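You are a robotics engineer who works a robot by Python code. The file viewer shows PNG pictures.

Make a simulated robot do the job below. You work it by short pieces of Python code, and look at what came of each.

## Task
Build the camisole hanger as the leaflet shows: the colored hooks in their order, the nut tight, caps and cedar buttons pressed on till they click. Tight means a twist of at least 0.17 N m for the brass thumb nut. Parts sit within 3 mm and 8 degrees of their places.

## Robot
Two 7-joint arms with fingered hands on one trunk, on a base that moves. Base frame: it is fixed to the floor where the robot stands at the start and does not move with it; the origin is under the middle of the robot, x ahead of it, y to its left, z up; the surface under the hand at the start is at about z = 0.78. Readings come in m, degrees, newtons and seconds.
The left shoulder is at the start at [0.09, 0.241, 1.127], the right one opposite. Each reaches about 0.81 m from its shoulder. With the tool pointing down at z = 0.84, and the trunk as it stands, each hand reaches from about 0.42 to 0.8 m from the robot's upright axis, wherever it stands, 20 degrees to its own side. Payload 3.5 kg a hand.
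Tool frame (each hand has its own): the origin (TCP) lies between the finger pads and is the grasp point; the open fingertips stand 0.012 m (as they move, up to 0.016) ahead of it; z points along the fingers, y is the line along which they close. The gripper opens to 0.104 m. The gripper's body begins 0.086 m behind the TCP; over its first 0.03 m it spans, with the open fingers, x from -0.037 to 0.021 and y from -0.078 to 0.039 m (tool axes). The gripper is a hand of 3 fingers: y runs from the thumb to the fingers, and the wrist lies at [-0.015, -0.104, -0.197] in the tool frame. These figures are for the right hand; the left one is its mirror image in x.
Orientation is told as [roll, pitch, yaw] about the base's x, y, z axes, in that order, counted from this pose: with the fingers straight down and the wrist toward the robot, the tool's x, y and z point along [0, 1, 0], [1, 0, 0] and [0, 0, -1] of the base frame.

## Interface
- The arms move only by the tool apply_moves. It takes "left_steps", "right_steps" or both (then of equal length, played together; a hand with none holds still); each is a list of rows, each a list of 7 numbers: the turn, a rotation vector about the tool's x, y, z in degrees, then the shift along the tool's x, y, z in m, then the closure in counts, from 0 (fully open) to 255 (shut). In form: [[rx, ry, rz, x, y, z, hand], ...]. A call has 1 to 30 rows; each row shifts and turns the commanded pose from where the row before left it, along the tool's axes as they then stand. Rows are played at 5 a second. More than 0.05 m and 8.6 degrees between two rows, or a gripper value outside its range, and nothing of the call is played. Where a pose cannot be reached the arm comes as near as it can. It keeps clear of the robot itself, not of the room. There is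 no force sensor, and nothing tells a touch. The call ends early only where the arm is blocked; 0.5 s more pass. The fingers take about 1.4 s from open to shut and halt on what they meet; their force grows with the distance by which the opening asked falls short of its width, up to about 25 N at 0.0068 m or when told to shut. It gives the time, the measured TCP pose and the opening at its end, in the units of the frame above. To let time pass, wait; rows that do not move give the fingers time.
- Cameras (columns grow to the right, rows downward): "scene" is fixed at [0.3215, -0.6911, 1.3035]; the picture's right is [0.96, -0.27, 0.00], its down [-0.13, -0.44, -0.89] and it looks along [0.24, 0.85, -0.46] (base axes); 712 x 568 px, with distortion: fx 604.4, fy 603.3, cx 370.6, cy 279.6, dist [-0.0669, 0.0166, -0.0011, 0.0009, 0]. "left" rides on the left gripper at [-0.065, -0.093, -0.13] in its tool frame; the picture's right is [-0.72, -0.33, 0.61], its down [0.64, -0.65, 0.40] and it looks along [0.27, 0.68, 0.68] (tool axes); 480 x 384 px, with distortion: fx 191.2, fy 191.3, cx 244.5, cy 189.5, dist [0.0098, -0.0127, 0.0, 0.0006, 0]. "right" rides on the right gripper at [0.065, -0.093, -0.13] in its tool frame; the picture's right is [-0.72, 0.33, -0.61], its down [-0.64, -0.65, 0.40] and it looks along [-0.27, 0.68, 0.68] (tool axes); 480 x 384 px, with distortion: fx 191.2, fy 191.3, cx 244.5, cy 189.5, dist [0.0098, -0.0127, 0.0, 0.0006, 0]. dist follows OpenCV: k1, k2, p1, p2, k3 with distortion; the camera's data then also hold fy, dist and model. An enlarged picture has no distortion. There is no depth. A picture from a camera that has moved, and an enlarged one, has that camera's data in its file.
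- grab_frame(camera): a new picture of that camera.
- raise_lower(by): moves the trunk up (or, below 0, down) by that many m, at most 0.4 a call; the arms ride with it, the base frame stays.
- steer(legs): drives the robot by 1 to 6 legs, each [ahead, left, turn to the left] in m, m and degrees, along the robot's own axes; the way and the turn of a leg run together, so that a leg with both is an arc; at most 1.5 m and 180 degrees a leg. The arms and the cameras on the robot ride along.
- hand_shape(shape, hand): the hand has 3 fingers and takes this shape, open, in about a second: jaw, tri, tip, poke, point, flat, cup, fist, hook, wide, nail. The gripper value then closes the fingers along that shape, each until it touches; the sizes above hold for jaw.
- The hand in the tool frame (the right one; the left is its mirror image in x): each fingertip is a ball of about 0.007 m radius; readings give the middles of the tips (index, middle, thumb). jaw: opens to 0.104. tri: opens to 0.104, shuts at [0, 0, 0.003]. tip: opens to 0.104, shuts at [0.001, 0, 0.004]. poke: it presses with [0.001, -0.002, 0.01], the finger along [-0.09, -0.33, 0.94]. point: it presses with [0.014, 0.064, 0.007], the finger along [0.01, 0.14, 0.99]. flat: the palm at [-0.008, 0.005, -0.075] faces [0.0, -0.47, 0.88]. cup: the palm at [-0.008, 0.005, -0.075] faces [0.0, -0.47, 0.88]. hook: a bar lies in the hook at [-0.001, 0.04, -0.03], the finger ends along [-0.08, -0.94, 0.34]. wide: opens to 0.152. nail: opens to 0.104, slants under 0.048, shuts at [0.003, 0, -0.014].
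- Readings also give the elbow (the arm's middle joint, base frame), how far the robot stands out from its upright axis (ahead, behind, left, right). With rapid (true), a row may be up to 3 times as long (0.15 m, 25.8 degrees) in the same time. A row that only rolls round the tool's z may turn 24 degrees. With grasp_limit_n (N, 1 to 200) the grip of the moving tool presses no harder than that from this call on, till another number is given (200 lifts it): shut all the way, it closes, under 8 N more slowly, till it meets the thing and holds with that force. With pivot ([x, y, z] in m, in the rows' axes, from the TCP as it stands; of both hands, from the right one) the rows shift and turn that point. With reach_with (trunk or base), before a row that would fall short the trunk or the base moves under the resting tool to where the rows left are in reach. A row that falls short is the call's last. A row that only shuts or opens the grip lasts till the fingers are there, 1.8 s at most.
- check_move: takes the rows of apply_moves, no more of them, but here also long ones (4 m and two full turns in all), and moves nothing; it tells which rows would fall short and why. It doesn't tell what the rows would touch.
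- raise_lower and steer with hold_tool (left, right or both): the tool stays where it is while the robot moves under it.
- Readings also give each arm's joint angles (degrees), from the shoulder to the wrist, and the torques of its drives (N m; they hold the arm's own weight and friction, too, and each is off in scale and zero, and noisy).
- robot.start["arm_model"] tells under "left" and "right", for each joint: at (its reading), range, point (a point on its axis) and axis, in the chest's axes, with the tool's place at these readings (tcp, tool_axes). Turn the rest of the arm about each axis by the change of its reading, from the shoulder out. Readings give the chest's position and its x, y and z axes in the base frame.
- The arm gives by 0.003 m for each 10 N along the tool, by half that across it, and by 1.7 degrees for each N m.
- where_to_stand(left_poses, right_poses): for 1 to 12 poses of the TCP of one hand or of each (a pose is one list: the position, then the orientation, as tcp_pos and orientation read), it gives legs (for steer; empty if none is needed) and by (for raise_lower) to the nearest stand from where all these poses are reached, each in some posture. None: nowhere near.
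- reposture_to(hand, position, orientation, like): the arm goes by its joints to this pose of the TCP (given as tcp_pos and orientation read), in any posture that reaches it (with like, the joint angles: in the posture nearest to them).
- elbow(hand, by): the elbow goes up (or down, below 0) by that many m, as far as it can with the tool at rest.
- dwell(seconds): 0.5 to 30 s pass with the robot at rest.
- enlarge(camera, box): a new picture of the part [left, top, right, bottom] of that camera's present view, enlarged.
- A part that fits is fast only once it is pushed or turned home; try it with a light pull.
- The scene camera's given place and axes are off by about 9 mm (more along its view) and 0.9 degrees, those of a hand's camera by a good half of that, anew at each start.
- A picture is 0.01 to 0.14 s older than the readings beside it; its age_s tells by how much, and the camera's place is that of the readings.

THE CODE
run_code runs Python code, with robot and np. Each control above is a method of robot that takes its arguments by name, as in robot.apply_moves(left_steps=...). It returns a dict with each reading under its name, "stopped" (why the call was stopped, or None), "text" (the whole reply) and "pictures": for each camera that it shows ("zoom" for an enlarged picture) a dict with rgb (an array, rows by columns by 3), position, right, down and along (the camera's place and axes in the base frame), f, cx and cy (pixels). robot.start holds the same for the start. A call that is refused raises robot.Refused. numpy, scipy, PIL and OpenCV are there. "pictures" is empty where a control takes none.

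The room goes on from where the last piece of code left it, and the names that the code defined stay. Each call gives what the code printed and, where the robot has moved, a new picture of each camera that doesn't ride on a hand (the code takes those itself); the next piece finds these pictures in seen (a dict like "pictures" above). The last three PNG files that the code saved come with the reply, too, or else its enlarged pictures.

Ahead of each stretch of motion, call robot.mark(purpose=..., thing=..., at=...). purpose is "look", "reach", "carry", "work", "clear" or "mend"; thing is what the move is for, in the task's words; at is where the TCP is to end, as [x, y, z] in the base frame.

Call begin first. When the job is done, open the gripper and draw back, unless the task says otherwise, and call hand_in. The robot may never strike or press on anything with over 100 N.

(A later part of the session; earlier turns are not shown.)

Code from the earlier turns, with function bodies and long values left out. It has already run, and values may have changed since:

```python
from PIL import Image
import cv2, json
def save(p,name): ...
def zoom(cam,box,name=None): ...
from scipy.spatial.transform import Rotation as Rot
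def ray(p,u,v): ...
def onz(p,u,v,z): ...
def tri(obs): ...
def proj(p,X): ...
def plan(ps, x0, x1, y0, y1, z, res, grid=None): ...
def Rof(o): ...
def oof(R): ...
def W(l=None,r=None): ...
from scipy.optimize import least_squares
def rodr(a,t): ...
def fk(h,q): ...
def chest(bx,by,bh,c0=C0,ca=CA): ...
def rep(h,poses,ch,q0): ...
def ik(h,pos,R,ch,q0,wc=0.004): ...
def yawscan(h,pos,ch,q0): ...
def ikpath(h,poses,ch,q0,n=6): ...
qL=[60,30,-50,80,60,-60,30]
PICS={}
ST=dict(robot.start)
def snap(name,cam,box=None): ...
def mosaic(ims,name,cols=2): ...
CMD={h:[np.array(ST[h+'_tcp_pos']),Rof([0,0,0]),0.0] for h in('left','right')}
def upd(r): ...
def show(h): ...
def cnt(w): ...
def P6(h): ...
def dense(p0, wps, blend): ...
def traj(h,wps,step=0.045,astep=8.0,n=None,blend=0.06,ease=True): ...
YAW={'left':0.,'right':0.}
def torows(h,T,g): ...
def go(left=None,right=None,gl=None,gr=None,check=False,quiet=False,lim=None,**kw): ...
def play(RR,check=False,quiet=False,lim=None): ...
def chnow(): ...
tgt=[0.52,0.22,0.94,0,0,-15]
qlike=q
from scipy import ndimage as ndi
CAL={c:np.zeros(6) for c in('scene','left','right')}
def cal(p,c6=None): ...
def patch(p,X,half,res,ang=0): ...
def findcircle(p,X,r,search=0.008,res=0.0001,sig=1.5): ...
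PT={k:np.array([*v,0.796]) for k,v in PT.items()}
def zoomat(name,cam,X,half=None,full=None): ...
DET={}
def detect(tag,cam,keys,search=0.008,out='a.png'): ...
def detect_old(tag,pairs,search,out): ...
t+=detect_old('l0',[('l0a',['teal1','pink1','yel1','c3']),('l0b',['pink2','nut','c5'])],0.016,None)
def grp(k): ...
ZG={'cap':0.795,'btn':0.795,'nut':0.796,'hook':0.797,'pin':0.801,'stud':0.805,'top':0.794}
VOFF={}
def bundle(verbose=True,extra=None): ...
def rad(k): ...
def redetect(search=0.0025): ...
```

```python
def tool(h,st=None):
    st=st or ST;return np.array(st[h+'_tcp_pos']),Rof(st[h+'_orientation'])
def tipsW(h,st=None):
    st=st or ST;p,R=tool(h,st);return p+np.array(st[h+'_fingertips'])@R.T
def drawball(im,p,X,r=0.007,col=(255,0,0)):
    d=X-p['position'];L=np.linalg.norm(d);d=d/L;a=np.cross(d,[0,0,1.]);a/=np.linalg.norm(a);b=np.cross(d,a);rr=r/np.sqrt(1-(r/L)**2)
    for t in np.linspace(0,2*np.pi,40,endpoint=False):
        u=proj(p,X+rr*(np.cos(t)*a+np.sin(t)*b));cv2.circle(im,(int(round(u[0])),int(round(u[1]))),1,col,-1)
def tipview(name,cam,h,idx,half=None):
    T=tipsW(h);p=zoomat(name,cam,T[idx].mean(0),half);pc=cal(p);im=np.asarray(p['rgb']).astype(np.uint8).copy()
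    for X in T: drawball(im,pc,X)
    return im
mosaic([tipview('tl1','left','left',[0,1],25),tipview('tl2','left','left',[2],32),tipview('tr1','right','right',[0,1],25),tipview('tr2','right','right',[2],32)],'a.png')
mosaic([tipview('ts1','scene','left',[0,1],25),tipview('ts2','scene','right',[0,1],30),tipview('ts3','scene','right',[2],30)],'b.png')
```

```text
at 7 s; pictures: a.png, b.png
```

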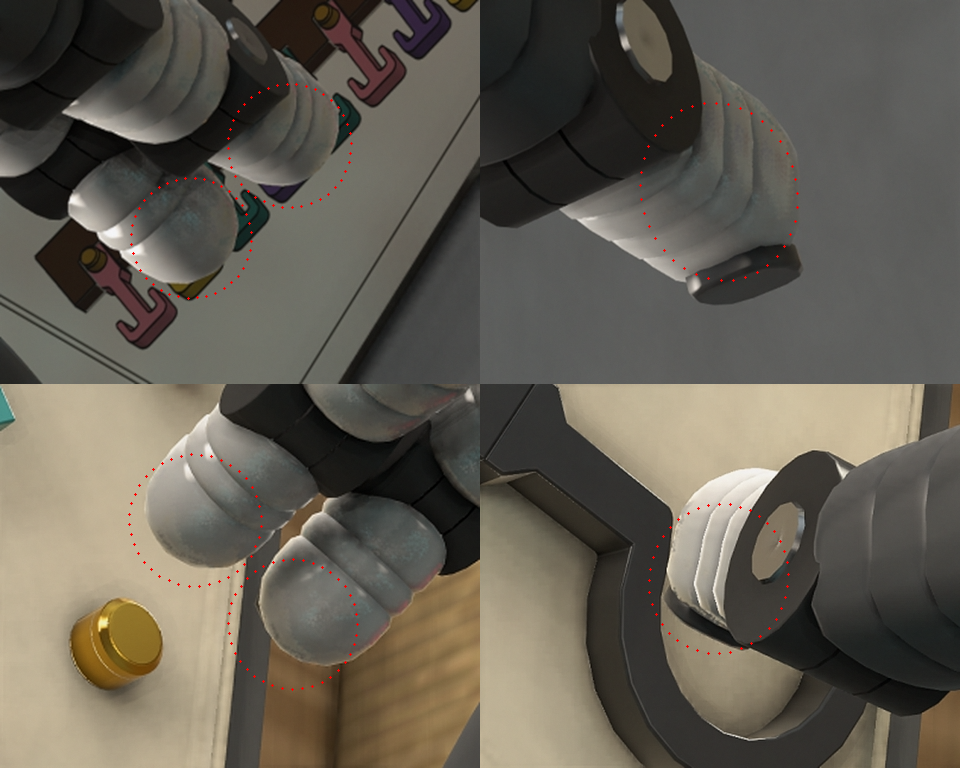

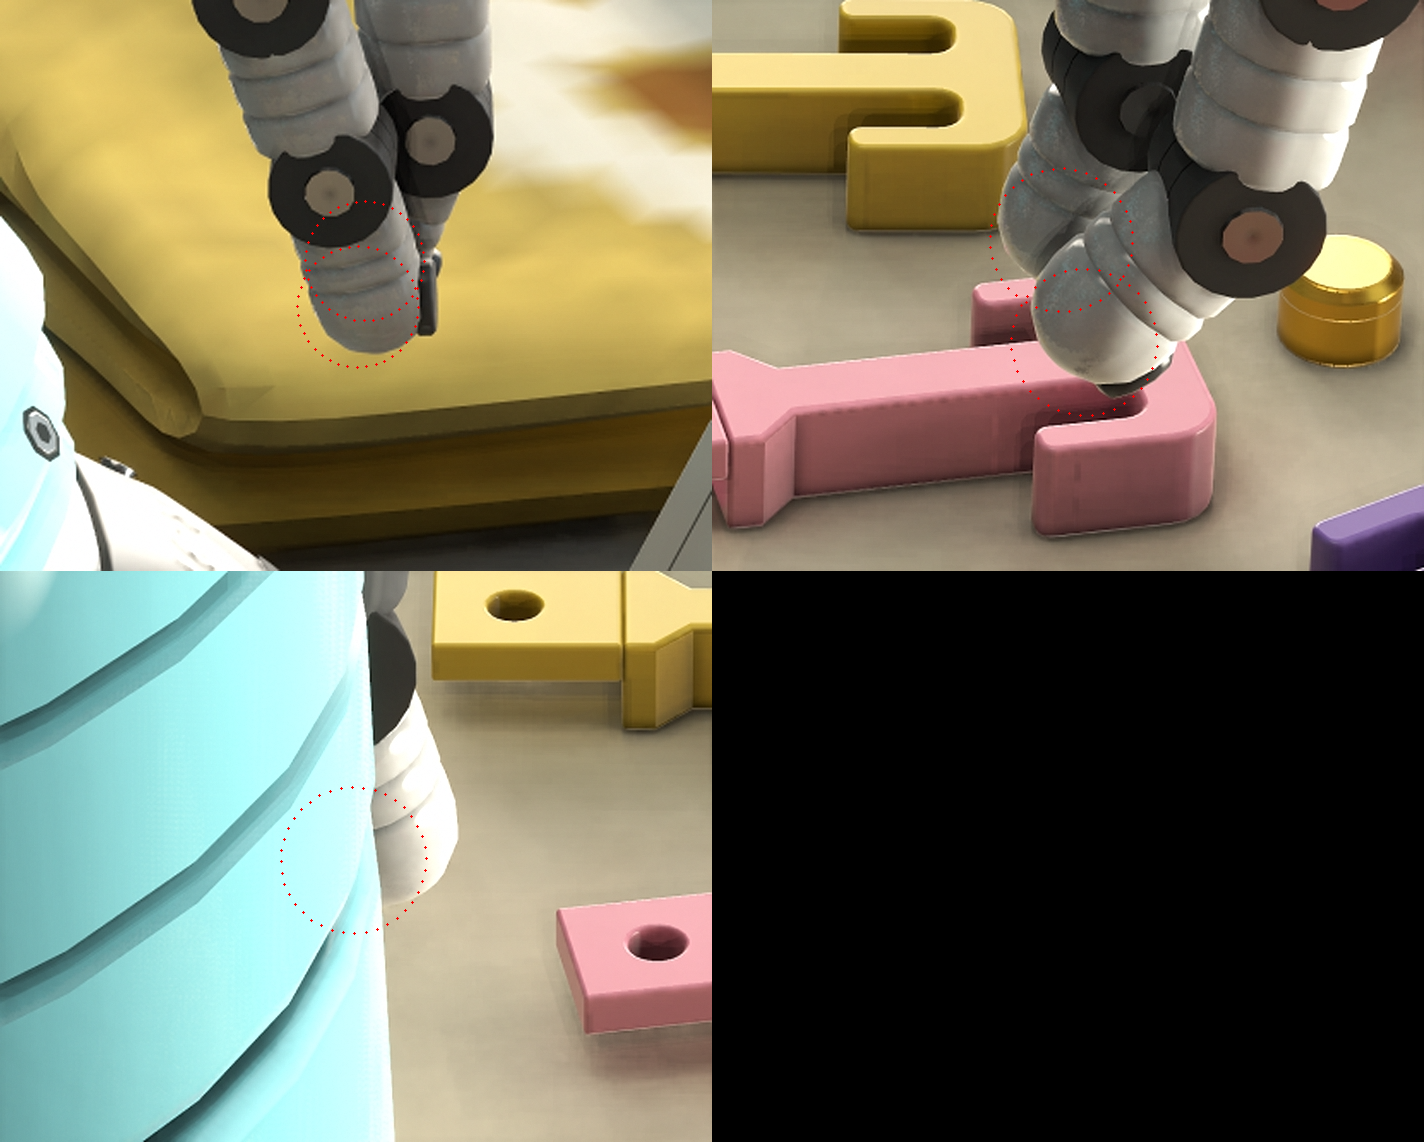

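```python
TIPOBS=[('tl1','left',0,(279,127)),('tl1','left',1,(180,227)),('tr1','right',0,(209,120)),('tr1','right',1,(321,220)),('ts1','left',1,(364,298)),('ts2','right',1,(390,317))]
def extra(C,Z):
    out=[]
    for nm,h,i,uv in TIPOBS:
        p=PICS[nm];pc=cal(p,C[['scene','left','right'].index(p['cam'])]);o,d=ray(pc,*uv);w=tipsW(h,p['st'])[i]-o;out.append((w-d*(w@d))/0.0009)
    return np.concatenate(out)
bundle(extra=extra);print(np.round(extra([CAL[c] for c in('scene','left','right')],0).reshape(-1,3)*0.9,1))
for k in PT: print(k,PT[k],end='; ')
pb=cal(zoomat('r1bigw','right',[0.495,-0.19,0.8],60))
Image.fromarray(plan([pb],0.44,0.55,-0.26,-0.115,ZG['hook'],0.00015,0.01)).save('a.png')
pb=cal(zoomat('l1teal','left',[0.53,0.176,0.8],50))
Image.fromarray(plan([pb],0.48,0.585,0.14,0.21,ZG['hook'],0.0001,0.01)).save('b.png')
```

```text
scene [ -2.   -5.5 -10.1] [-0.29 -0.63 -0.65] sd [2.  1.3 2.1] [0.07 0.13 0.09]
left [ 2.8  2.3 -1.2] [0.35 0.04 0.37] sd [0.8 0.8 1.2] [0.16 0.14 0.11]
right [-4.9  1.5  0.5] [-0.79  0.42 -0.48] sd [0.8 0.7 1.1] [0.13 0.15 0.13]
btn 0.801 sd 1.0; cap 0.7998 sd 0.9; hook 0.8023 sd 0.9; nut 0.802 sd 1.0; 
rms mm 0.17 worst [(('l0', 'nut'), np.float64(0.6)), (('r0', 'b2'), np.float64(0.5)), (('l1', 'b2'), np.float64(0.3)), (('s0', 'c6'), np.float64(0.3)), (('r1', 'c6'), np.float64(0.3))]
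{'l0': ([0.2, 0.1, 0.0], [0.04, -0.07, -0.02]), 'l1': ([-0.2, -0.1, 0.1], [-0.02, 0.05, -0.0]), 'r0': ([-0.1, -0.2, 0.2], [-0.06, 0.0, -0.03]), 'r1': ([0.3, 0.2, -0.0], [0.01, -0.02, 0.02])}
[[-0.3  0.3 -0.3]
 [-0.  -0.4 -0.1]
 [-0.  -0.4  0.2]
 [-0.6  0.6 -1. ]
 [ 1.3  1.8  5. ]
 [-0.2 -0.7 -1.1]]
teal1 [0.5653 0.174  0.8023]; pink1 [0.6202 0.1654 0.8023]; yel1 [0.5201 0.096  0.8023]; pink2 [0.5176 0.0146 0.8023]; pur1 [ 0.5493 -0.0632  0.8023]; teal2 [ 0.6274 -0.1519  0.8023]; pur2 [0.386  0.0431 0.8023]; yel2 [ 0.4435 -0.0566  0.8023]; big [ 0.4991 -0.1361  0.8023]; nut [ 0.6597 -0.0496  0.802 ]; c1 [0.3616 0.1712 0.7998]; c2 [0.3609 0.1394 0.7998]; c3 [0.6333 0.2147 0.7998]; c4 [0.4761 0.0457 0.7998]; c5 [0.6204 0.0258 0.7998]; c6 [ 0.567  -0.1705  0.7998]; c7 [ 0.6026 -0.2069  0.7998]; c8 [ 0.4046 -0.2182  0.7998]; b1 [0.4266 0.1528 0.801 ]; b2 [ 0.6861 -0.1997  0.801 ];
at 7 s; pictures: a.png, b.png
```

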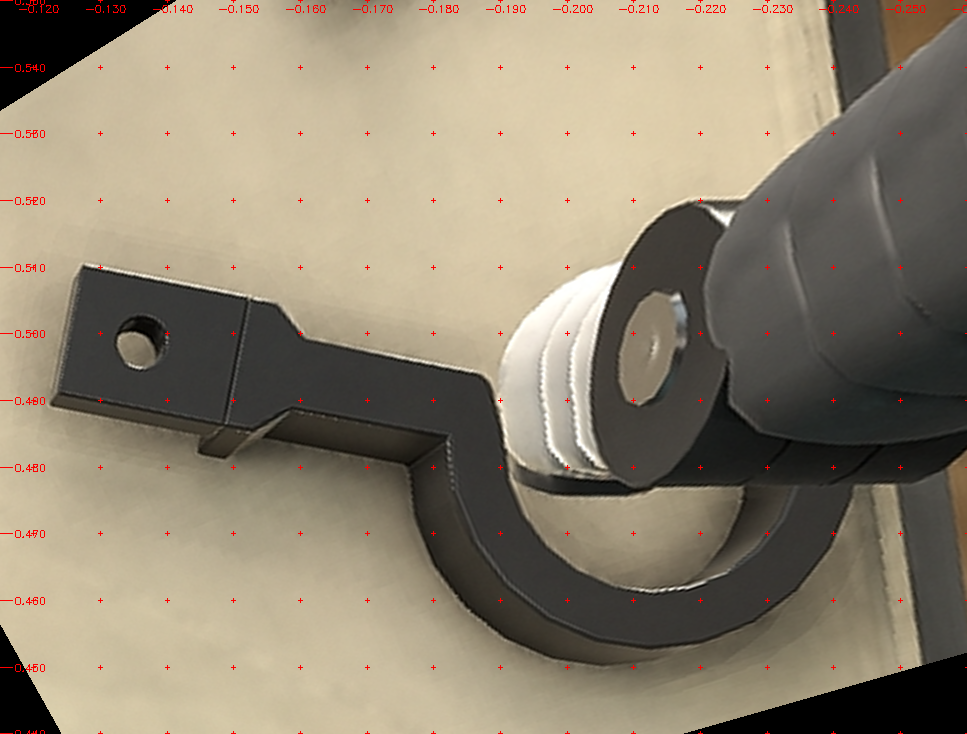

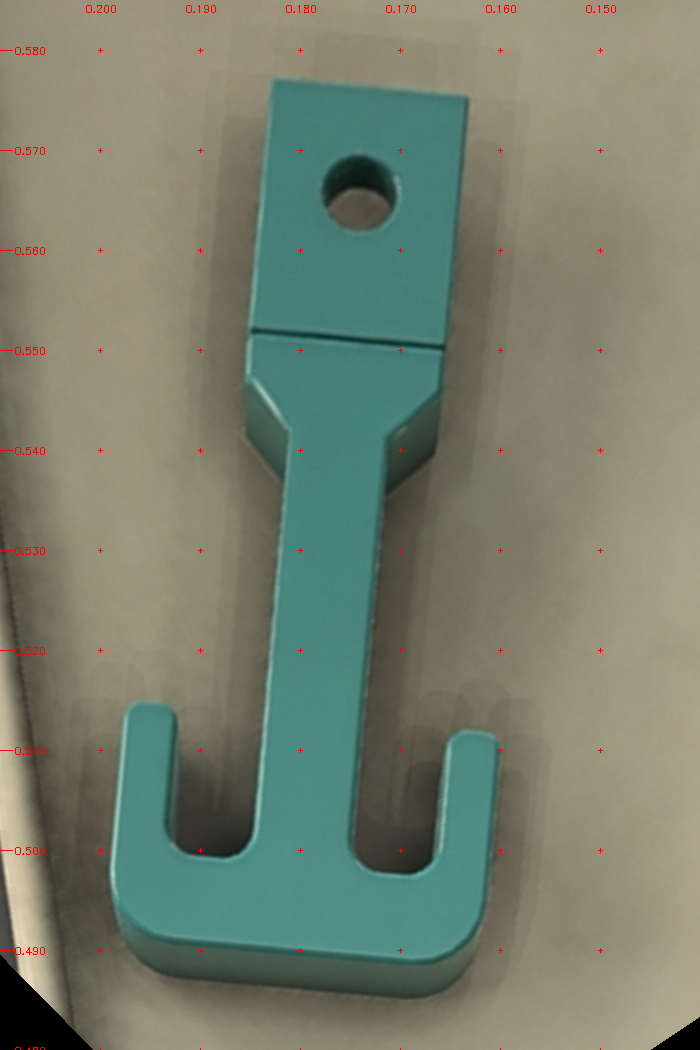

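```python
TIPOBS[4]=('ts1','left',0,(364,298));bundle(extra=extra,verbose=False);print(ZG,np.round(extra([CAL[c] for c in('scene','left','right')],0).reshape(-1,3)*0.9,1))
hs=[(0.0105,0.0098),(-0.0185,0.0098),(-0.0243,0.005),(-0.065,0.005),(-0.0675,0.0075),(-0.0675,0.011),(-0.065,0.0135),(-0.0525,0.0135),(-0.0525,0.0187),(-0.070,0.0187),(-0.0742,0.017),(-0.076,0.0127)]
HOOK=np.array(hs+[(u,-v) for u,v in hs[::-1]])
def sample(poly,step=0.0015,closed=True,trim=0.0006):
    P=[];T=[]
    for i in range(len(poly)-(0 if closed else 1)):
        a,b=np.array(poly[i],float),np.array(poly[(i+1)%len(poly)],float);L=np.linalg.norm(b-a);t=(b-a)/L
        for s in np.arange(trim,L-trim+1e-9,step): P.append(a+t*s);T.append(t)
    P,T=np.array(P),np.array(T)
    if P.shape[1]==2: P=np.c_[P,np.zeros(len(P))];T=np.c_[T,np.zeros(len(T))]
    return P,T
def circ(r,z=0,n=24,c=(0,0)):
    t=np.linspace(0,2*np.pi,n,endpoint=False);return np.c_[c[0]+r*np.cos(t),c[1]+r*np.sin(t),z+0*t],np.c_[-np.sin(t),np.cos(t),0*t]
def cat(*m): return np.vstack([a for a,_ in m]),np.vstack([b for _,b in m])
MH=cat(sample(HOOK),circ(0.0037),sample([(-0.0146,-0.0098),(-0.0146,0.0098)],closed=False))
def Rz(a): return rodr([0,0,1],np.radians(a))
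def grads(p,sig):
    key='_g%.1f'%sig
    if key not in p:
        f=np.asarray(p['rgb']).astype(np.float32);f=np.sqrt(f+8)*16
        p[key]=(np.stack([ndi.gaussian_filter(f[...,c],sig,order=(0,1)) for c in range(3)],-1),np.stack([ndi.gaussian_filter(f[...,c],sig,order=(1,0)) for c in range(3)],-1))
    return p[key]
def bil(a,uv): 
    sh=uv.shape[:-1];u=uv.reshape(-1,1,2).astype(np.float32);return np.concatenate([cv2.remap(a,u[i:i+30000,:,0],u[i:i+30000,:,1],cv2.INTER_LINEAR) for i in range(0,len(u),30000)]).reshape(*sh,-1)
def escore(pc,X,T,sig):
    gx,gy=grads(pc,sig);uv=proj(pc,X);t=proj(pc,X+T*1e-4)-uv;t/=np.linalg.norm(t,axis=-1,keepdims=True)+1e-9
    a,b=bil(gx,uv),bil(gy,uv);gn=np.linalg.norm(-a*t[...,1:]+b*t[...,:1],axis=-1);gt=np.linalg.norm(a*t[...,:1]+b*t[...,1:],axis=-1)
    return np.sqrt(np.maximum(gn-gt,0)+0.05)
from scipy.optimize import minimize
def fit2d(pcs,M,x,y,z,a,da=8,dxy=0.0,sigs=(2.5,1.2)):
    def sc(v,sig):
        R=Rz(v[2]);X=M[0]@R.T+[x+v[0]/1000,y+v[1]/1000,z];return -sum(escore(pc,X,M[1]@R.T,sig).mean() for pc in pcs)
    g=np.arange(-dxy,dxy+1e-9,0.0007)*1000 if dxy else [0]
    v=min(([i,j,a+d] for i in g for j in g for d in np.arange(-da,da+.1,1.0)),key=lambda v:sc(v,sigs[0]))
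    for sig in sigs:
        v=np.array(v,float);v=minimize(sc,v,args=(sig,),method='Nelder-Mead',options=dict(initial_simplex=np.vstack([v,v+np.diag([.4,.4,.6])]),xatol=0.02,fatol=1e-4)).x
    return np.array([x+v[0]/1000,y+v[1]/1000,z]),v[2],-sc(v,sigs[-1])/len(pcs)
def overlay(pc,X,im=None,col=(255,0,0)):
    im=np.asarray(pc['rgb']).astype(np.uint8).copy() if im is None else im
    for u in proj(pc,X): cv2.circle(im,(int(round(u[0]*8)),int(round(u[1]*8))),8,col,-1,cv2.LINE_AA,3)
    return im
ANG={'teal1':-5,'pink1':105,'yel1':168,'pink2':175,'pur1':-165,'teal2':-134,'pur2':-116,'yel2':-50}
src={'teal1':['r0a','l0a'],'pink1':['r0a','l0a'],'yel1':['r0a','l0a'],'pink2':['r0c','s0C'],'pur1':['r0c','s0C'],'teal2':['r0c','s0C'],'pur2':['r0b','s0B'],'yel2':['r0d','s0B']}
HP={}
for k in ANG:
    X,a,s=fit2d([cal(PICS[n]) for n in src[k]],MH,*PT[k],ANG[k],sigs=(1.5,1.0));HP[k]=(X,a);print(k,X,round(a,1),round(s,2),np.round((X-PT[k])*1000,1))
im=plan([cal(PICS[n]) for n in('s0F','r0a','r0b','r0c','r0d')],0.33,0.72,-0.26,0.25,ZG['hook'],0.0004,0.05)
for k,(X,a) in HP.items():
    for w in MH[0]@Rz(a).T+X: cv2.circle(im,(int(round((0.25-w[1])/0.0004)),int(round((0.72-w[0])/0.0004))),0,(0,0,255),-1)
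Image.fromarray(im).save('a.png')
```

```text
rms mm 0.17 worst [(('l0', 'nut'), np.float64(0.6)), (('r0', 'b2'), np.float64(0.4)), (('l0', 'c3'), np.float64(0.3)), (('r1', 'c6'), np.float64(0.3)), (('s0', 'c6'), np.float64(0.3))]
{'cap': np.float64(0.7991725337670423), 'btn': np.float64(0.8002383839333412), 'nut': np.float64(0.8013225315493231), 'hook': np.float64(0.8016753925277915), 'pin': 0.801, 'stud': 0.805, 'top': 0.794} [[-0.1  0.4 -0.1]
 [ 0.2 -0.3  0.1]
 [ 0.1 -0.4  0.4]
 [-0.5  0.5 -0.8]
 [ 0.3  0.2  0.8]
 [-0.2 -0.3 -0.6]]
teal1 [0.5648 0.1746 0.8017] -5.3 3.34 [-0.3  0.6  0. ]
pink1 [0.6197 0.1661 0.8017] 107.9 4.38 [-0.4  0.7  0. ]
yel1 [0.5197 0.0968 0.8017] 164.5 3.91 [-0.3  0.9  0. ]
pink2 [0.5179 0.0151 0.8017] 175.7 4.49 [0.4 0.6 0. ]
pur1 [ 0.5494 -0.0629  0.8017] -164.3 3.9 [0.1 0.3 0. ]
teal2 [ 0.6275 -0.1514  0.8017] -131.9 4.49 [0.  0.4 0. ]
pur2 [0.3861 0.0431 0.8017] -117.3 4.24 [0.1 0.3 0. ]
yel2 [ 0.4436 -0.0566  0.8017] -49.3 3.99 [0.1 0.2 0. ]
at 7 s; pictures: a.png
```

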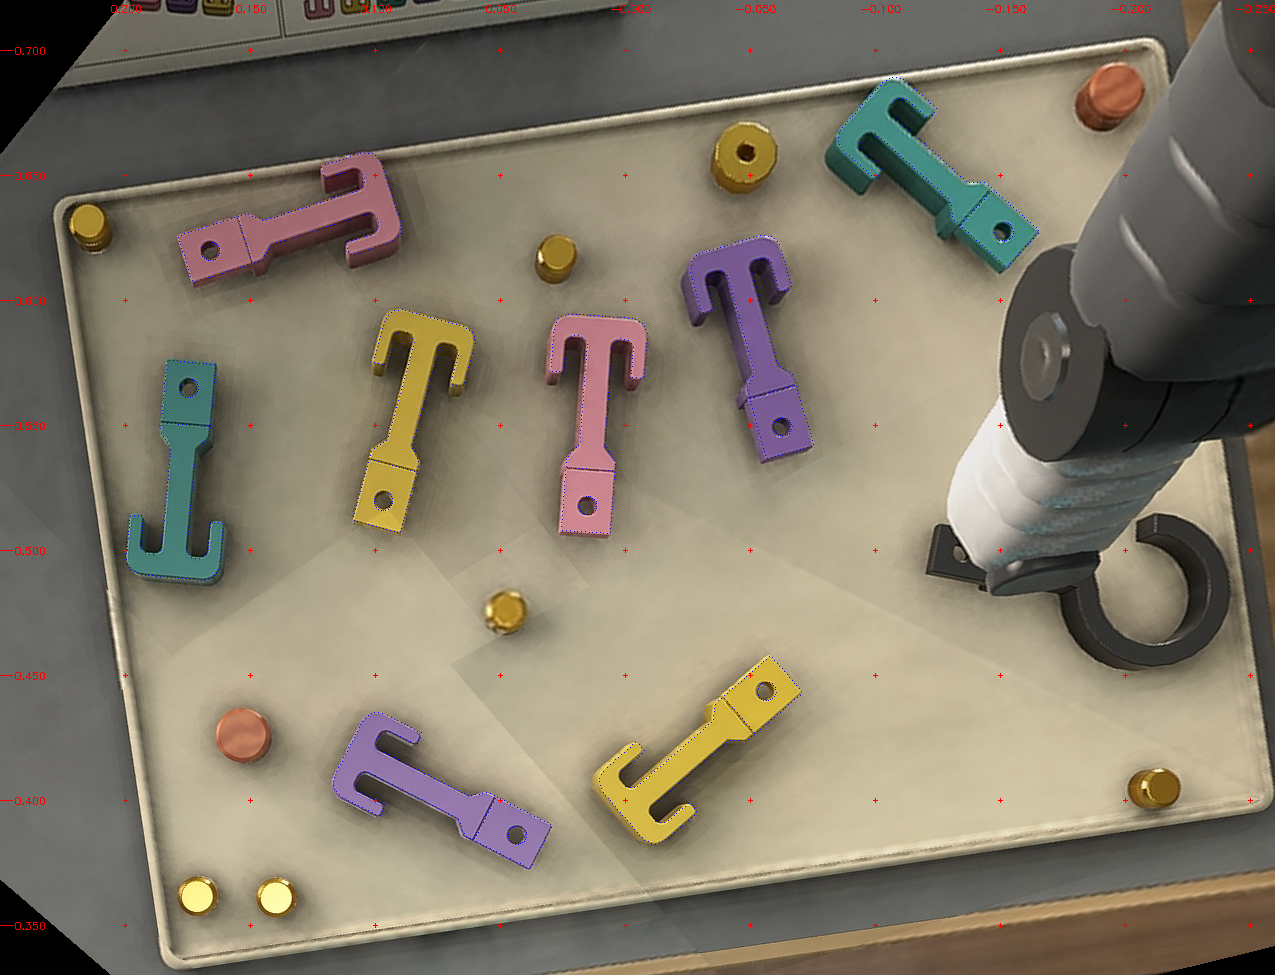

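```python
def dirv(a): return np.array([np.cos(np.radians(a)),np.sin(np.radians(a)),0])
gb=PT['big']-0.0365*dirv(78.6);gn=PT['nut'].copy()
L=[[gn[0]-0.02,gn[1]+0.04,0.88,0,0,-42],[gn[0],gn[1],0.83,0,0,-45]];Rr=[[gb[0],gb[1],0.88,0,0,-11],[gb[0],gb[1],0.83,0,0,-11.4]]
go(left=L+[[gn[0],gn[1],0.80,0,0,-45]],right=Rr+[[gb[0],gb[1],0.80,0,0,-11.4]],check=True)
robot.mark(purpose='reach',thing='brass thumb nut (left hand) and big hook (right hand)',at=[float(gn[0]),float(gn[1]),0.801])
go(left=L,right=Rr,gl=cnt(0.036),gr=cnt(0.028))
detect('l2','left',['pink2','pur1','teal2','nut','c5','c6','c7','b2','c4'],0.003,'a.png')
detect('r2','right',['pink2','pur1','teal2','yel2','big','nut','c6','c7','c8'],0.003,'b.png')
mosaic([tipview('tl3','left','left',[0,1,2],45),tipview('tr3','right','right',[0,1,2],45),tipview('ts3','scene','left',[0,1,2],35),tipview('ts4','scene','right',[0,1,2],40)],'c.png')
```

```text
10 rows every row is in reach
left fingertips at the last pose, as now bent (base frame): [[0.695, -0.096, 0.797], [0.708, -0.085, 0.796], [0.618, -0.008, 0.798]]
right fingertips at the last pose, as now bent (base frame): [[0.529, -0.173, 0.796], [0.526, -0.19, 0.796], [0.455, -0.164, 0.797]]
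left t=9.2 [ 0.6589 -0.0485  0.8298] [0.1, 0.1, -45.0] w 0.0384 | minus cmd mm [-0.7  1.  -0.2] cmd ori [  0.   0. -45.] 
   q [81.4, -0.9, -67.9, 47.1, 61.2, -54.9, -1.6] elbow [0.3781, 0.2096, 1.0344] 
   tips [[-0.0082, 0.0255, 0.0038], [0.009, 0.0245, 0.0033], [0.0002, -0.0232, 0.0014]] tq [14.98, -0.69, 3.53, 2.26, -0.04, 0.76, 0.03]
right t=9.2 [ 0.4921 -0.171   0.8315] [-0.1, 0.1, -11.1] w 0.0292 | minus cmd mm [0.2 1.  1.5] cmd ori [  0.    0.  -11.4] 
   q [95.7, 44.2, -104.2, 124.7, 38.8, -82.3, 100.3] elbow [0.325, -0.4299, 1.0967] 
   tips [[0.0058, 0.0216, 0.0037], [-0.0108, 0.0214, 0.0043], [0.0002, -0.0221, 0.003]] tq [10.06, 1.71, 5.77, -0.99, -0.12, 0.12, 0.08]
pur1 [-1.2  0.3]; teal2 [-1.2  0.1]; nut [-1.1  0.1]; c5 [-1.3 -0.1]; c6 [-1.2 -0.1]; c7 [-1.2 -0.4]; b2 [-0.8 -0.1]; 
pink2 [-0.2  1.5]; pur1 [-0.5  1. ]; teal2 [-0.7  0.7]; yel2 [-0.6  1.3]; big [-1.   1.1]; nut [-0.6  0.6]; c6 [-1.   1.2]; c7 [-1.2  0.6]; c8 [-0.9  1. ];
at 9 s; pictures: scene, a.png, b.png, c.png
```

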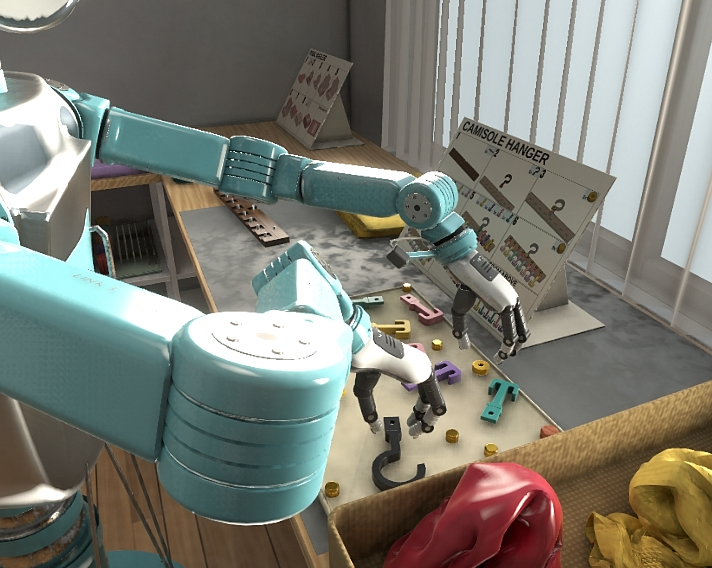

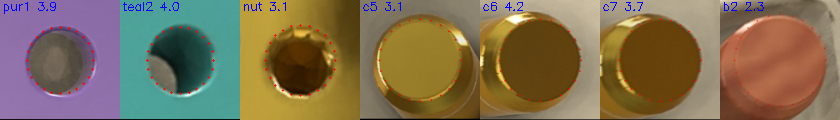

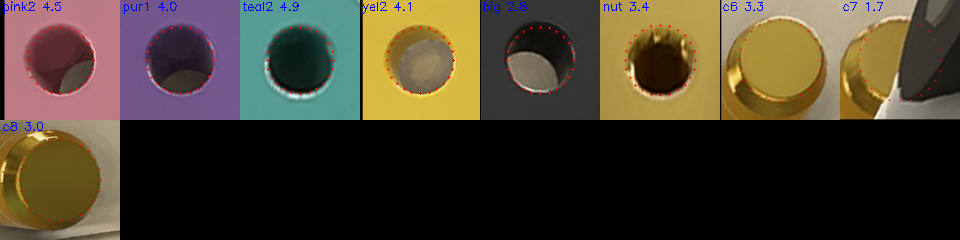

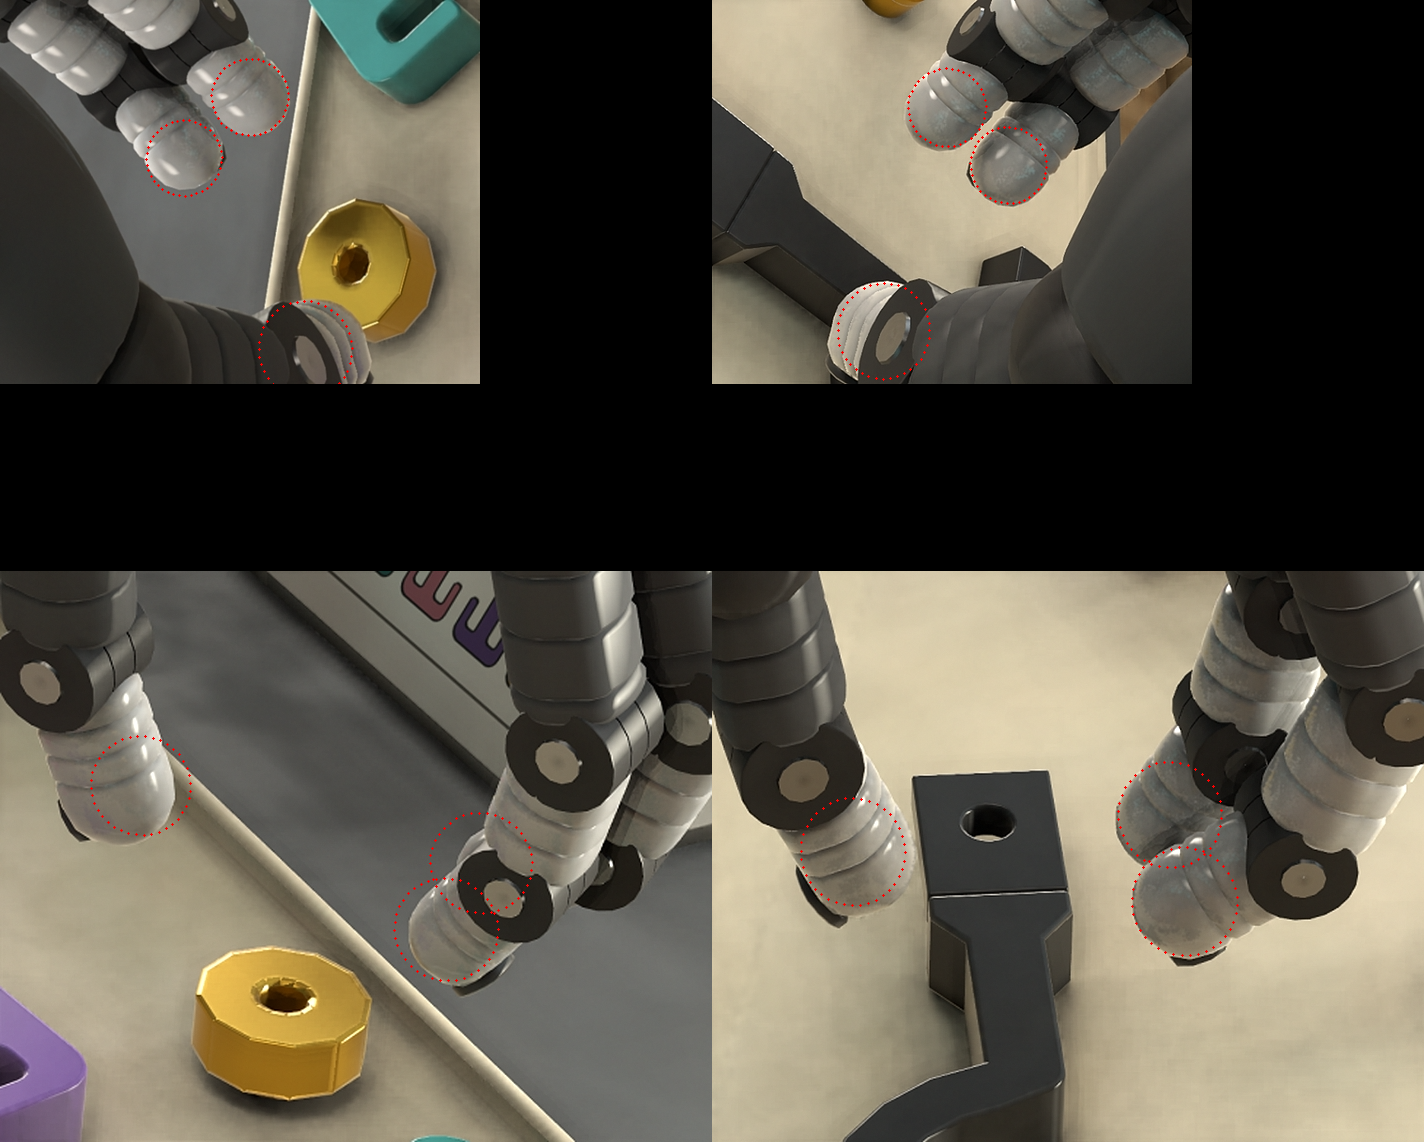

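```python
DET.pop(('r2','c7'))
def grip(gl=None,gr=None,lim=None,n=1,quiet=False):
    RR={}
    for h,g in(('left',gl),('right',gr)):
        if g is not None: RR[h]=([[0,0,0,0,0,0,int(round(g))]]*n,[CMD[h][0],CMD[h][1],float(g)],YAW[h])
    return play(RR,lim=lim,quiet=quiet)
yl=dirv(-45)
gl_=gn-0.0012*yl
go(left=[[gl_[0]-0.0003,gl_[1]-0.0005,0.801,0,0,-45]],right=[[gb[0]-0.0005,gb[1],0.8015,0,0,-11.4]],step=0.012,quiet=True)
grip(255,255,lim=20)
mosaic([tipview('tl4','left','left',[0,1,2],45),tipview('tr4','right','right',[0,1,2],60),tipview('ts5','scene','left',[0,1,2],35),tipview('ts6','scene','right',[0,1,2],50)],'c.png')
```

```text
left t=12.2 [ 0.6588 -0.0488  0.8004] [0.2, 0.1, -44.9] w 0.0167 | minus cmd mm [ 0.3  0.4 -0.6] cmd ori [  0.   0. -45.] 
   q [80.4, -1.9, -72.9, 42.9, 64.8, -49.3, -3.0] elbow [0.3717, 0.2057, 1.0318] 
   tips [[-0.0088, 0.015, 0.0042], [0.0093, 0.0159, 0.0045], [-0.001, -0.0149, 0.0018]] tq [15.36, -1.68, 3.61, 1.62, 0.04, 0.71, 0.0]
right t=12.2 [ 0.493  -0.1712  0.8017] [-0.1, 0.0, -11.1] w 0.0071 | minus cmd mm [1.6 0.8 0.2] cmd ori [  0.    0.  -11.4] 
   q [91.6, 43.2, -105.9, 122.1, 34.0, -80.2, 101.7] elbow [0.3248, -0.4293, 1.0772] 
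   tips [[0.006, 0.0067, 0.0036], [-0.0113, 0.0098, 0.0032], [-0.0008, -0.0133, 0.0034]] tq [10.25, 2.59, 5.56, -0.48, -0.06, 0.01, 0.1]
at 12 s; pictures: scene, c.png
```

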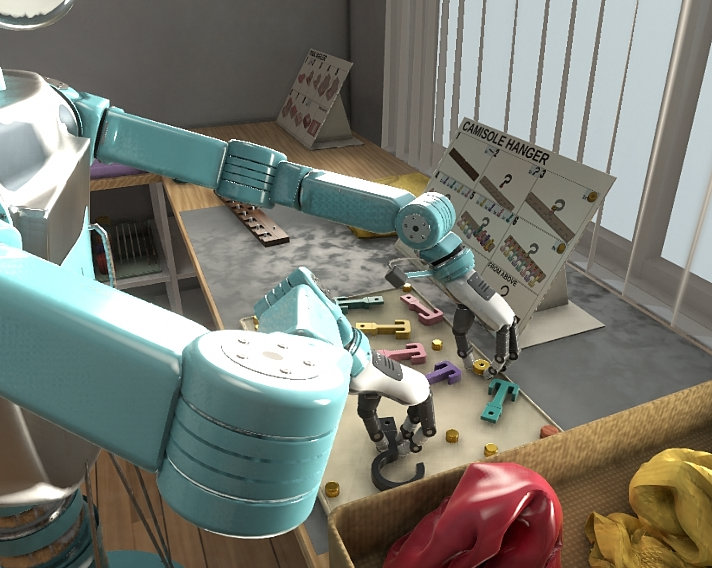

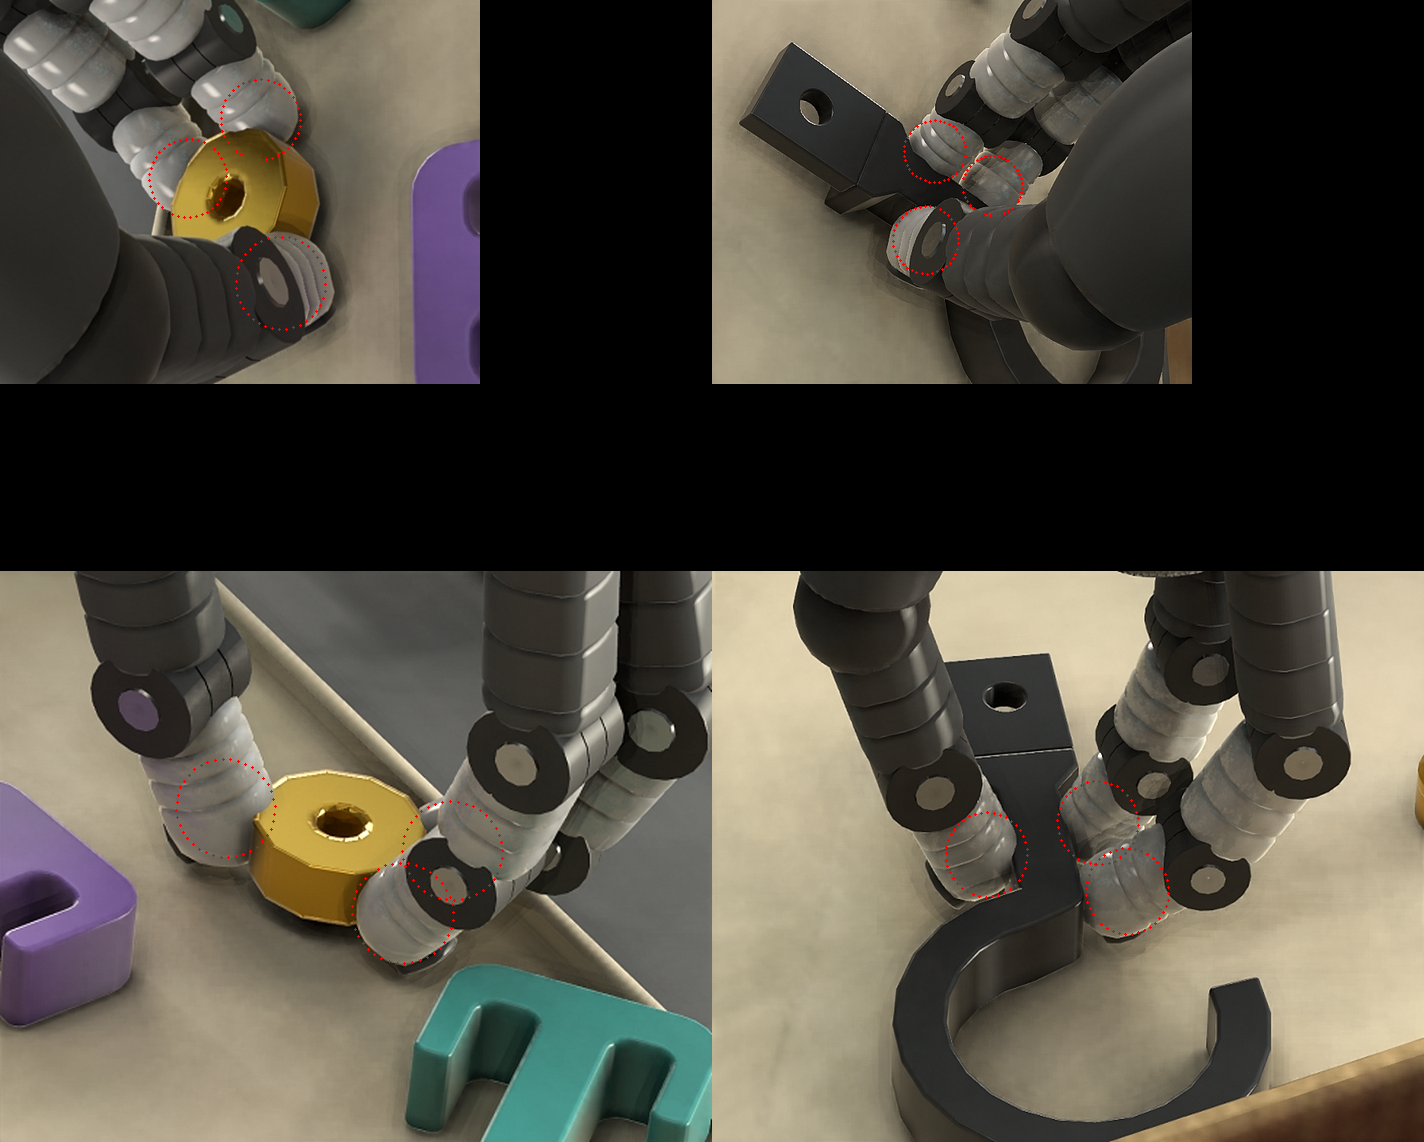

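```python
robot.mark(purpose='carry',thing='big hook and brass thumb nut',at=[0.44,0.684,0.83])
pL=P6('left');pR=P6('right')
go(left=[[pL[0],pL[1],0.84,0,0,-45],[0.56,0.12,0.90,0,0,-35]],right=[[pR[0],pR[1],0.84,0,0,-11.4],[0.50,-0.13,0.89,0,0,15]],blend=0.03)
def barpt(nm,uv,z): return onz(cal(PICS[nm]),*uv,z)
for nm,a,n2,b in [('s0A1',(370,308),'l0c',(316,537-384)),('s0A1',(471,238),'l0c',(240,525-384)),('s0A2',(180,145),'l0d',(596-480,709-384)),('s0A2',(239,205),'l0d',(655-480,641-384)),('s0A2',(334,155),'l0d',(605-480,609-384)),('s0A2',(534,327),'l0d',(769-480,409-384))]:
    print(tri([(cal(PICS[nm]),*a),(cal(PICS[n2]),*b)]))
qR=ST['right_joint angles']
for b in [(-0.03,0.36,0),(-0.04,0.42,7),(-0.04,0.36,15),(-0.05,0.5,7)]:
    print(b,'left',yawscan('left',[0.405,0.675,0.805],chest(*b),qL),'right hook',yawscan('right',[0.44,0.684,0.797],chest(*b),qR),'right hold',yawscan('right',[0.45,0.505,0.81],chest(*b),qR))
mosaic([zoomat('r3h','right',tool('right')[0]+tool('right')[1]@[0.02,0,0],50),zoomat('l3n','left',tool('left')[0],40)],'a.png')
```

```text
left t=14.1 [0.5606 0.1227 0.8971] [0.2, 0.0, -35.2] w 0.0153 | minus cmd mm [ 0.6  2.7 -2.9] cmd ori [  0.   0. -35.] 
   q [82.0, 41.5, -71.1, 105.5, 61.1, -66.0, 27.5] elbow [0.3244, 0.4191, 1.0545] 
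   tips [[-0.0088, 0.012, 0.004], [0.0098, 0.0169, 0.0031], [-0.0016, -0.0147, 0.0036]] tq [12.51, 0.86, 6.12, 0.56, -0.14, 0.59, -0.06]
right t=14.1 [ 0.4997 -0.129   0.8904] [-0.1, -0.1, 14.8] w 0.0043 | minus cmd mm [-0.3  1.   0.4] cmd ori [ 0.  0. 15.] 
   q [103.4, 45.3, -100.7, 124.2, 50.1, -68.0, 74.0] elbow [0.3206, -0.4356, 1.1309] 
   tips [[0.001, 0.0083, 0.0041], [-0.0109, 0.0062, 0.0032], [0.0001, -0.0117, 0.0027]] tq [10.93, 1.46, 6.35, -1.43, -0.03, 0.28, 0.15]
(array([0.4103, 0.5171, 0.7999]), [0.0014795457835072503, 0.0014795457835071579])
(array([0.434 , 0.5478, 0.7999]), [0.001155877638344687, 0.0011558776383445654])
(array([0.3311, 0.8455, 0.799 ]), [0.001565356869655901, 0.001565356869655995])
(array([0.3424, 0.7973, 0.7996]), [0.0013890824669819774, 0.0013890824669821266])
(array([0.3658, 0.8285, 0.7992]), [0.0014189101644581897, 0.0014189101644582274])
(array([0.4002, 0.6885, 0.8039]), [0.0010799703477667106, 0.001079970347766778])
(-0.03, 0.36, 0) left [-212, 92] right hook [None, None] right hold [-13, 123]
(-0.04, 0.42, 7) left [-215, 89] right hook [34, 90] right hold [-75, 165]
(-0.04, 0.36, 15) left [-191, 113] right hook [37, 93] right hold [-71, 169]
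(-0.05, 0.5, 7) left [-219, 85] right hook [-11, 125] right hold [-83, 229]
at 14 s; pictures: scene, a.png
```

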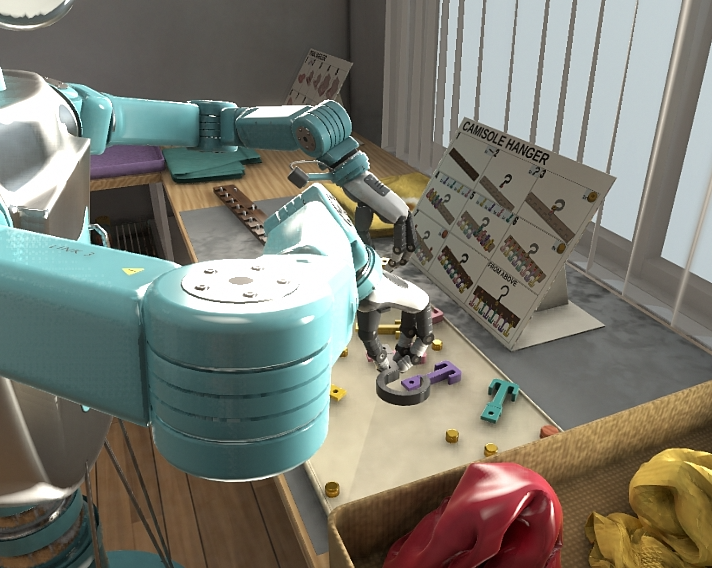

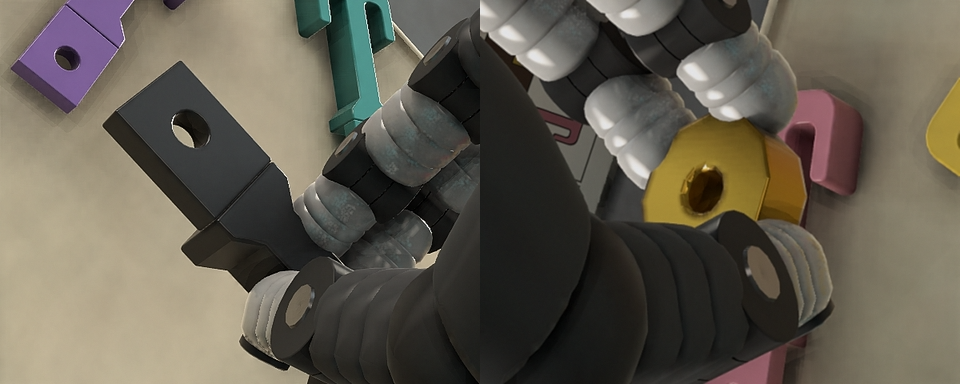

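```python
def fit6(pcs,Ms,X0,R0_,sigs=(5,2.5,1.2),tries=12,spread=(2,5),prior=None,seed=0):
    # Ms: one model per picture; returns pose in the base frame
    def pose(v): return X0+np.array(v[:3])/1000,Rot.from_rotvec(np.radians(v[3:])).as_matrix()@R0_
    def sc(v,sig):
        X,R=pose(v);s=-sum(escore(pc,M[0]@R.T+X,M[1]@R.T,sig).mean() for pc,M in zip(pcs,Ms))/len(pcs)
        if prior is not None: s+=0.02*np.sum((np.array(v)/prior)**2)
        return s
    rng=np.random.default_rng(seed);best=[]
    for t in range(tries):
        v=np.r_[rng.normal(0,spread[0],3),rng.normal(0,spread[1],3)]*(t>0)
        for sig in sigs:
            r=minimize(sc,v,args=(sig,),method='Nelder-Mead',options=dict(initial_simplex=np.vstack([v,v+np.diag([1,1,1,2,2,2])*sig*0.2]),xatol=0.03,fatol=3e-4,maxfev=500));v=r.x
        best.append((r.fun,v))
    best.sort(key=lambda b:b[0]);X,R=pose(best[0][1]);return X,R,-best[0][0]
def inhand(h,X,R,st=None):
    p,Rt=tool(h,st);return Rt.T@(X-p),Rt.T@R
def eul(R): return np.round(Rot.from_matrix(R).as_euler('xyz',degrees=True),1)
def arc(r,a0,a1,c,z=0,n=30):
    t=np.radians(np.linspace(a0,a1,n));return np.c_[c[0]+r*np.cos(t),c[1]+r*np.sin(t),z+0*t],np.c_[-np.sin(t),np.cos(t),0*t]
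def seg(a,b): return sample([a,b],closed=False)
TAB=cat(sample([(-0.0243,0.0053),(-0.0185,0.0098),(0.0105,0.0098),(0.0105,-0.0098),(-0.0185,-0.0098),(-0.0243,-0.0053)],closed=False),circ(0.0037),seg((-0.0146,-0.0098),(-0.0146,0.0098)))
def tabside(s): return cat(seg((0.0105,s*0.0098,-0.0055),(-0.0146,s*0.0098,-0.0055)),seg((0.0105,s*0.0098,0),(0.0105,s*0.0098,-0.0055)),seg((-0.0146,s*0.0098,-0.0055),(-0.0146,s*0.0098,-0.014)),seg((-0.0146,s*0.0098,-0.014),(-0.0185,s*0.0098,-0.014)))
RING=cat(arc(0.0302,40,270,(-0.0775,0)),arc(0.0219,40,270,(-0.0775,0)))
pr=cal(PICS['r3h']);pt,Rt=tool('right');ps=cal(zoomat('s3h','scene',pt+[0.01,-0.02,0],40))
X0=pt+Rt@[0.036,0.002,0];Rb=Rz(15+90-15)
X,R,s=fit6([pr,ps],[cat(TAB,tabside(1)),RING],X0,Rb,spread=(2,4));print(X,eul(R),s,inhand('right',X,R)[0])
M=cat(TAB,tabside(1),RING);ims=[overlay(p,M[0]@R.T+X) for p in(pr,ps)]
def ngon(r,z,n=12): return sample([(r*np.cos(t),r*np.sin(t),z) for t in np.arange(n)*2*np.pi/n],step=0.001)
pl_=cal(PICS['l3n']);ptl,Rtl=tool('left');ps2=cal(zoomat('s3n','scene',ptl,24))
ims+=[pl_,ps2];mosaic(ims,'a.png')
```

```text
[ 0.497  -0.0955  0.8872] [ 2.3  5.  91.7] 4.015070600096741 [0.0331 0.0059 0.0032]
at 14 s; pictures: a.png
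```

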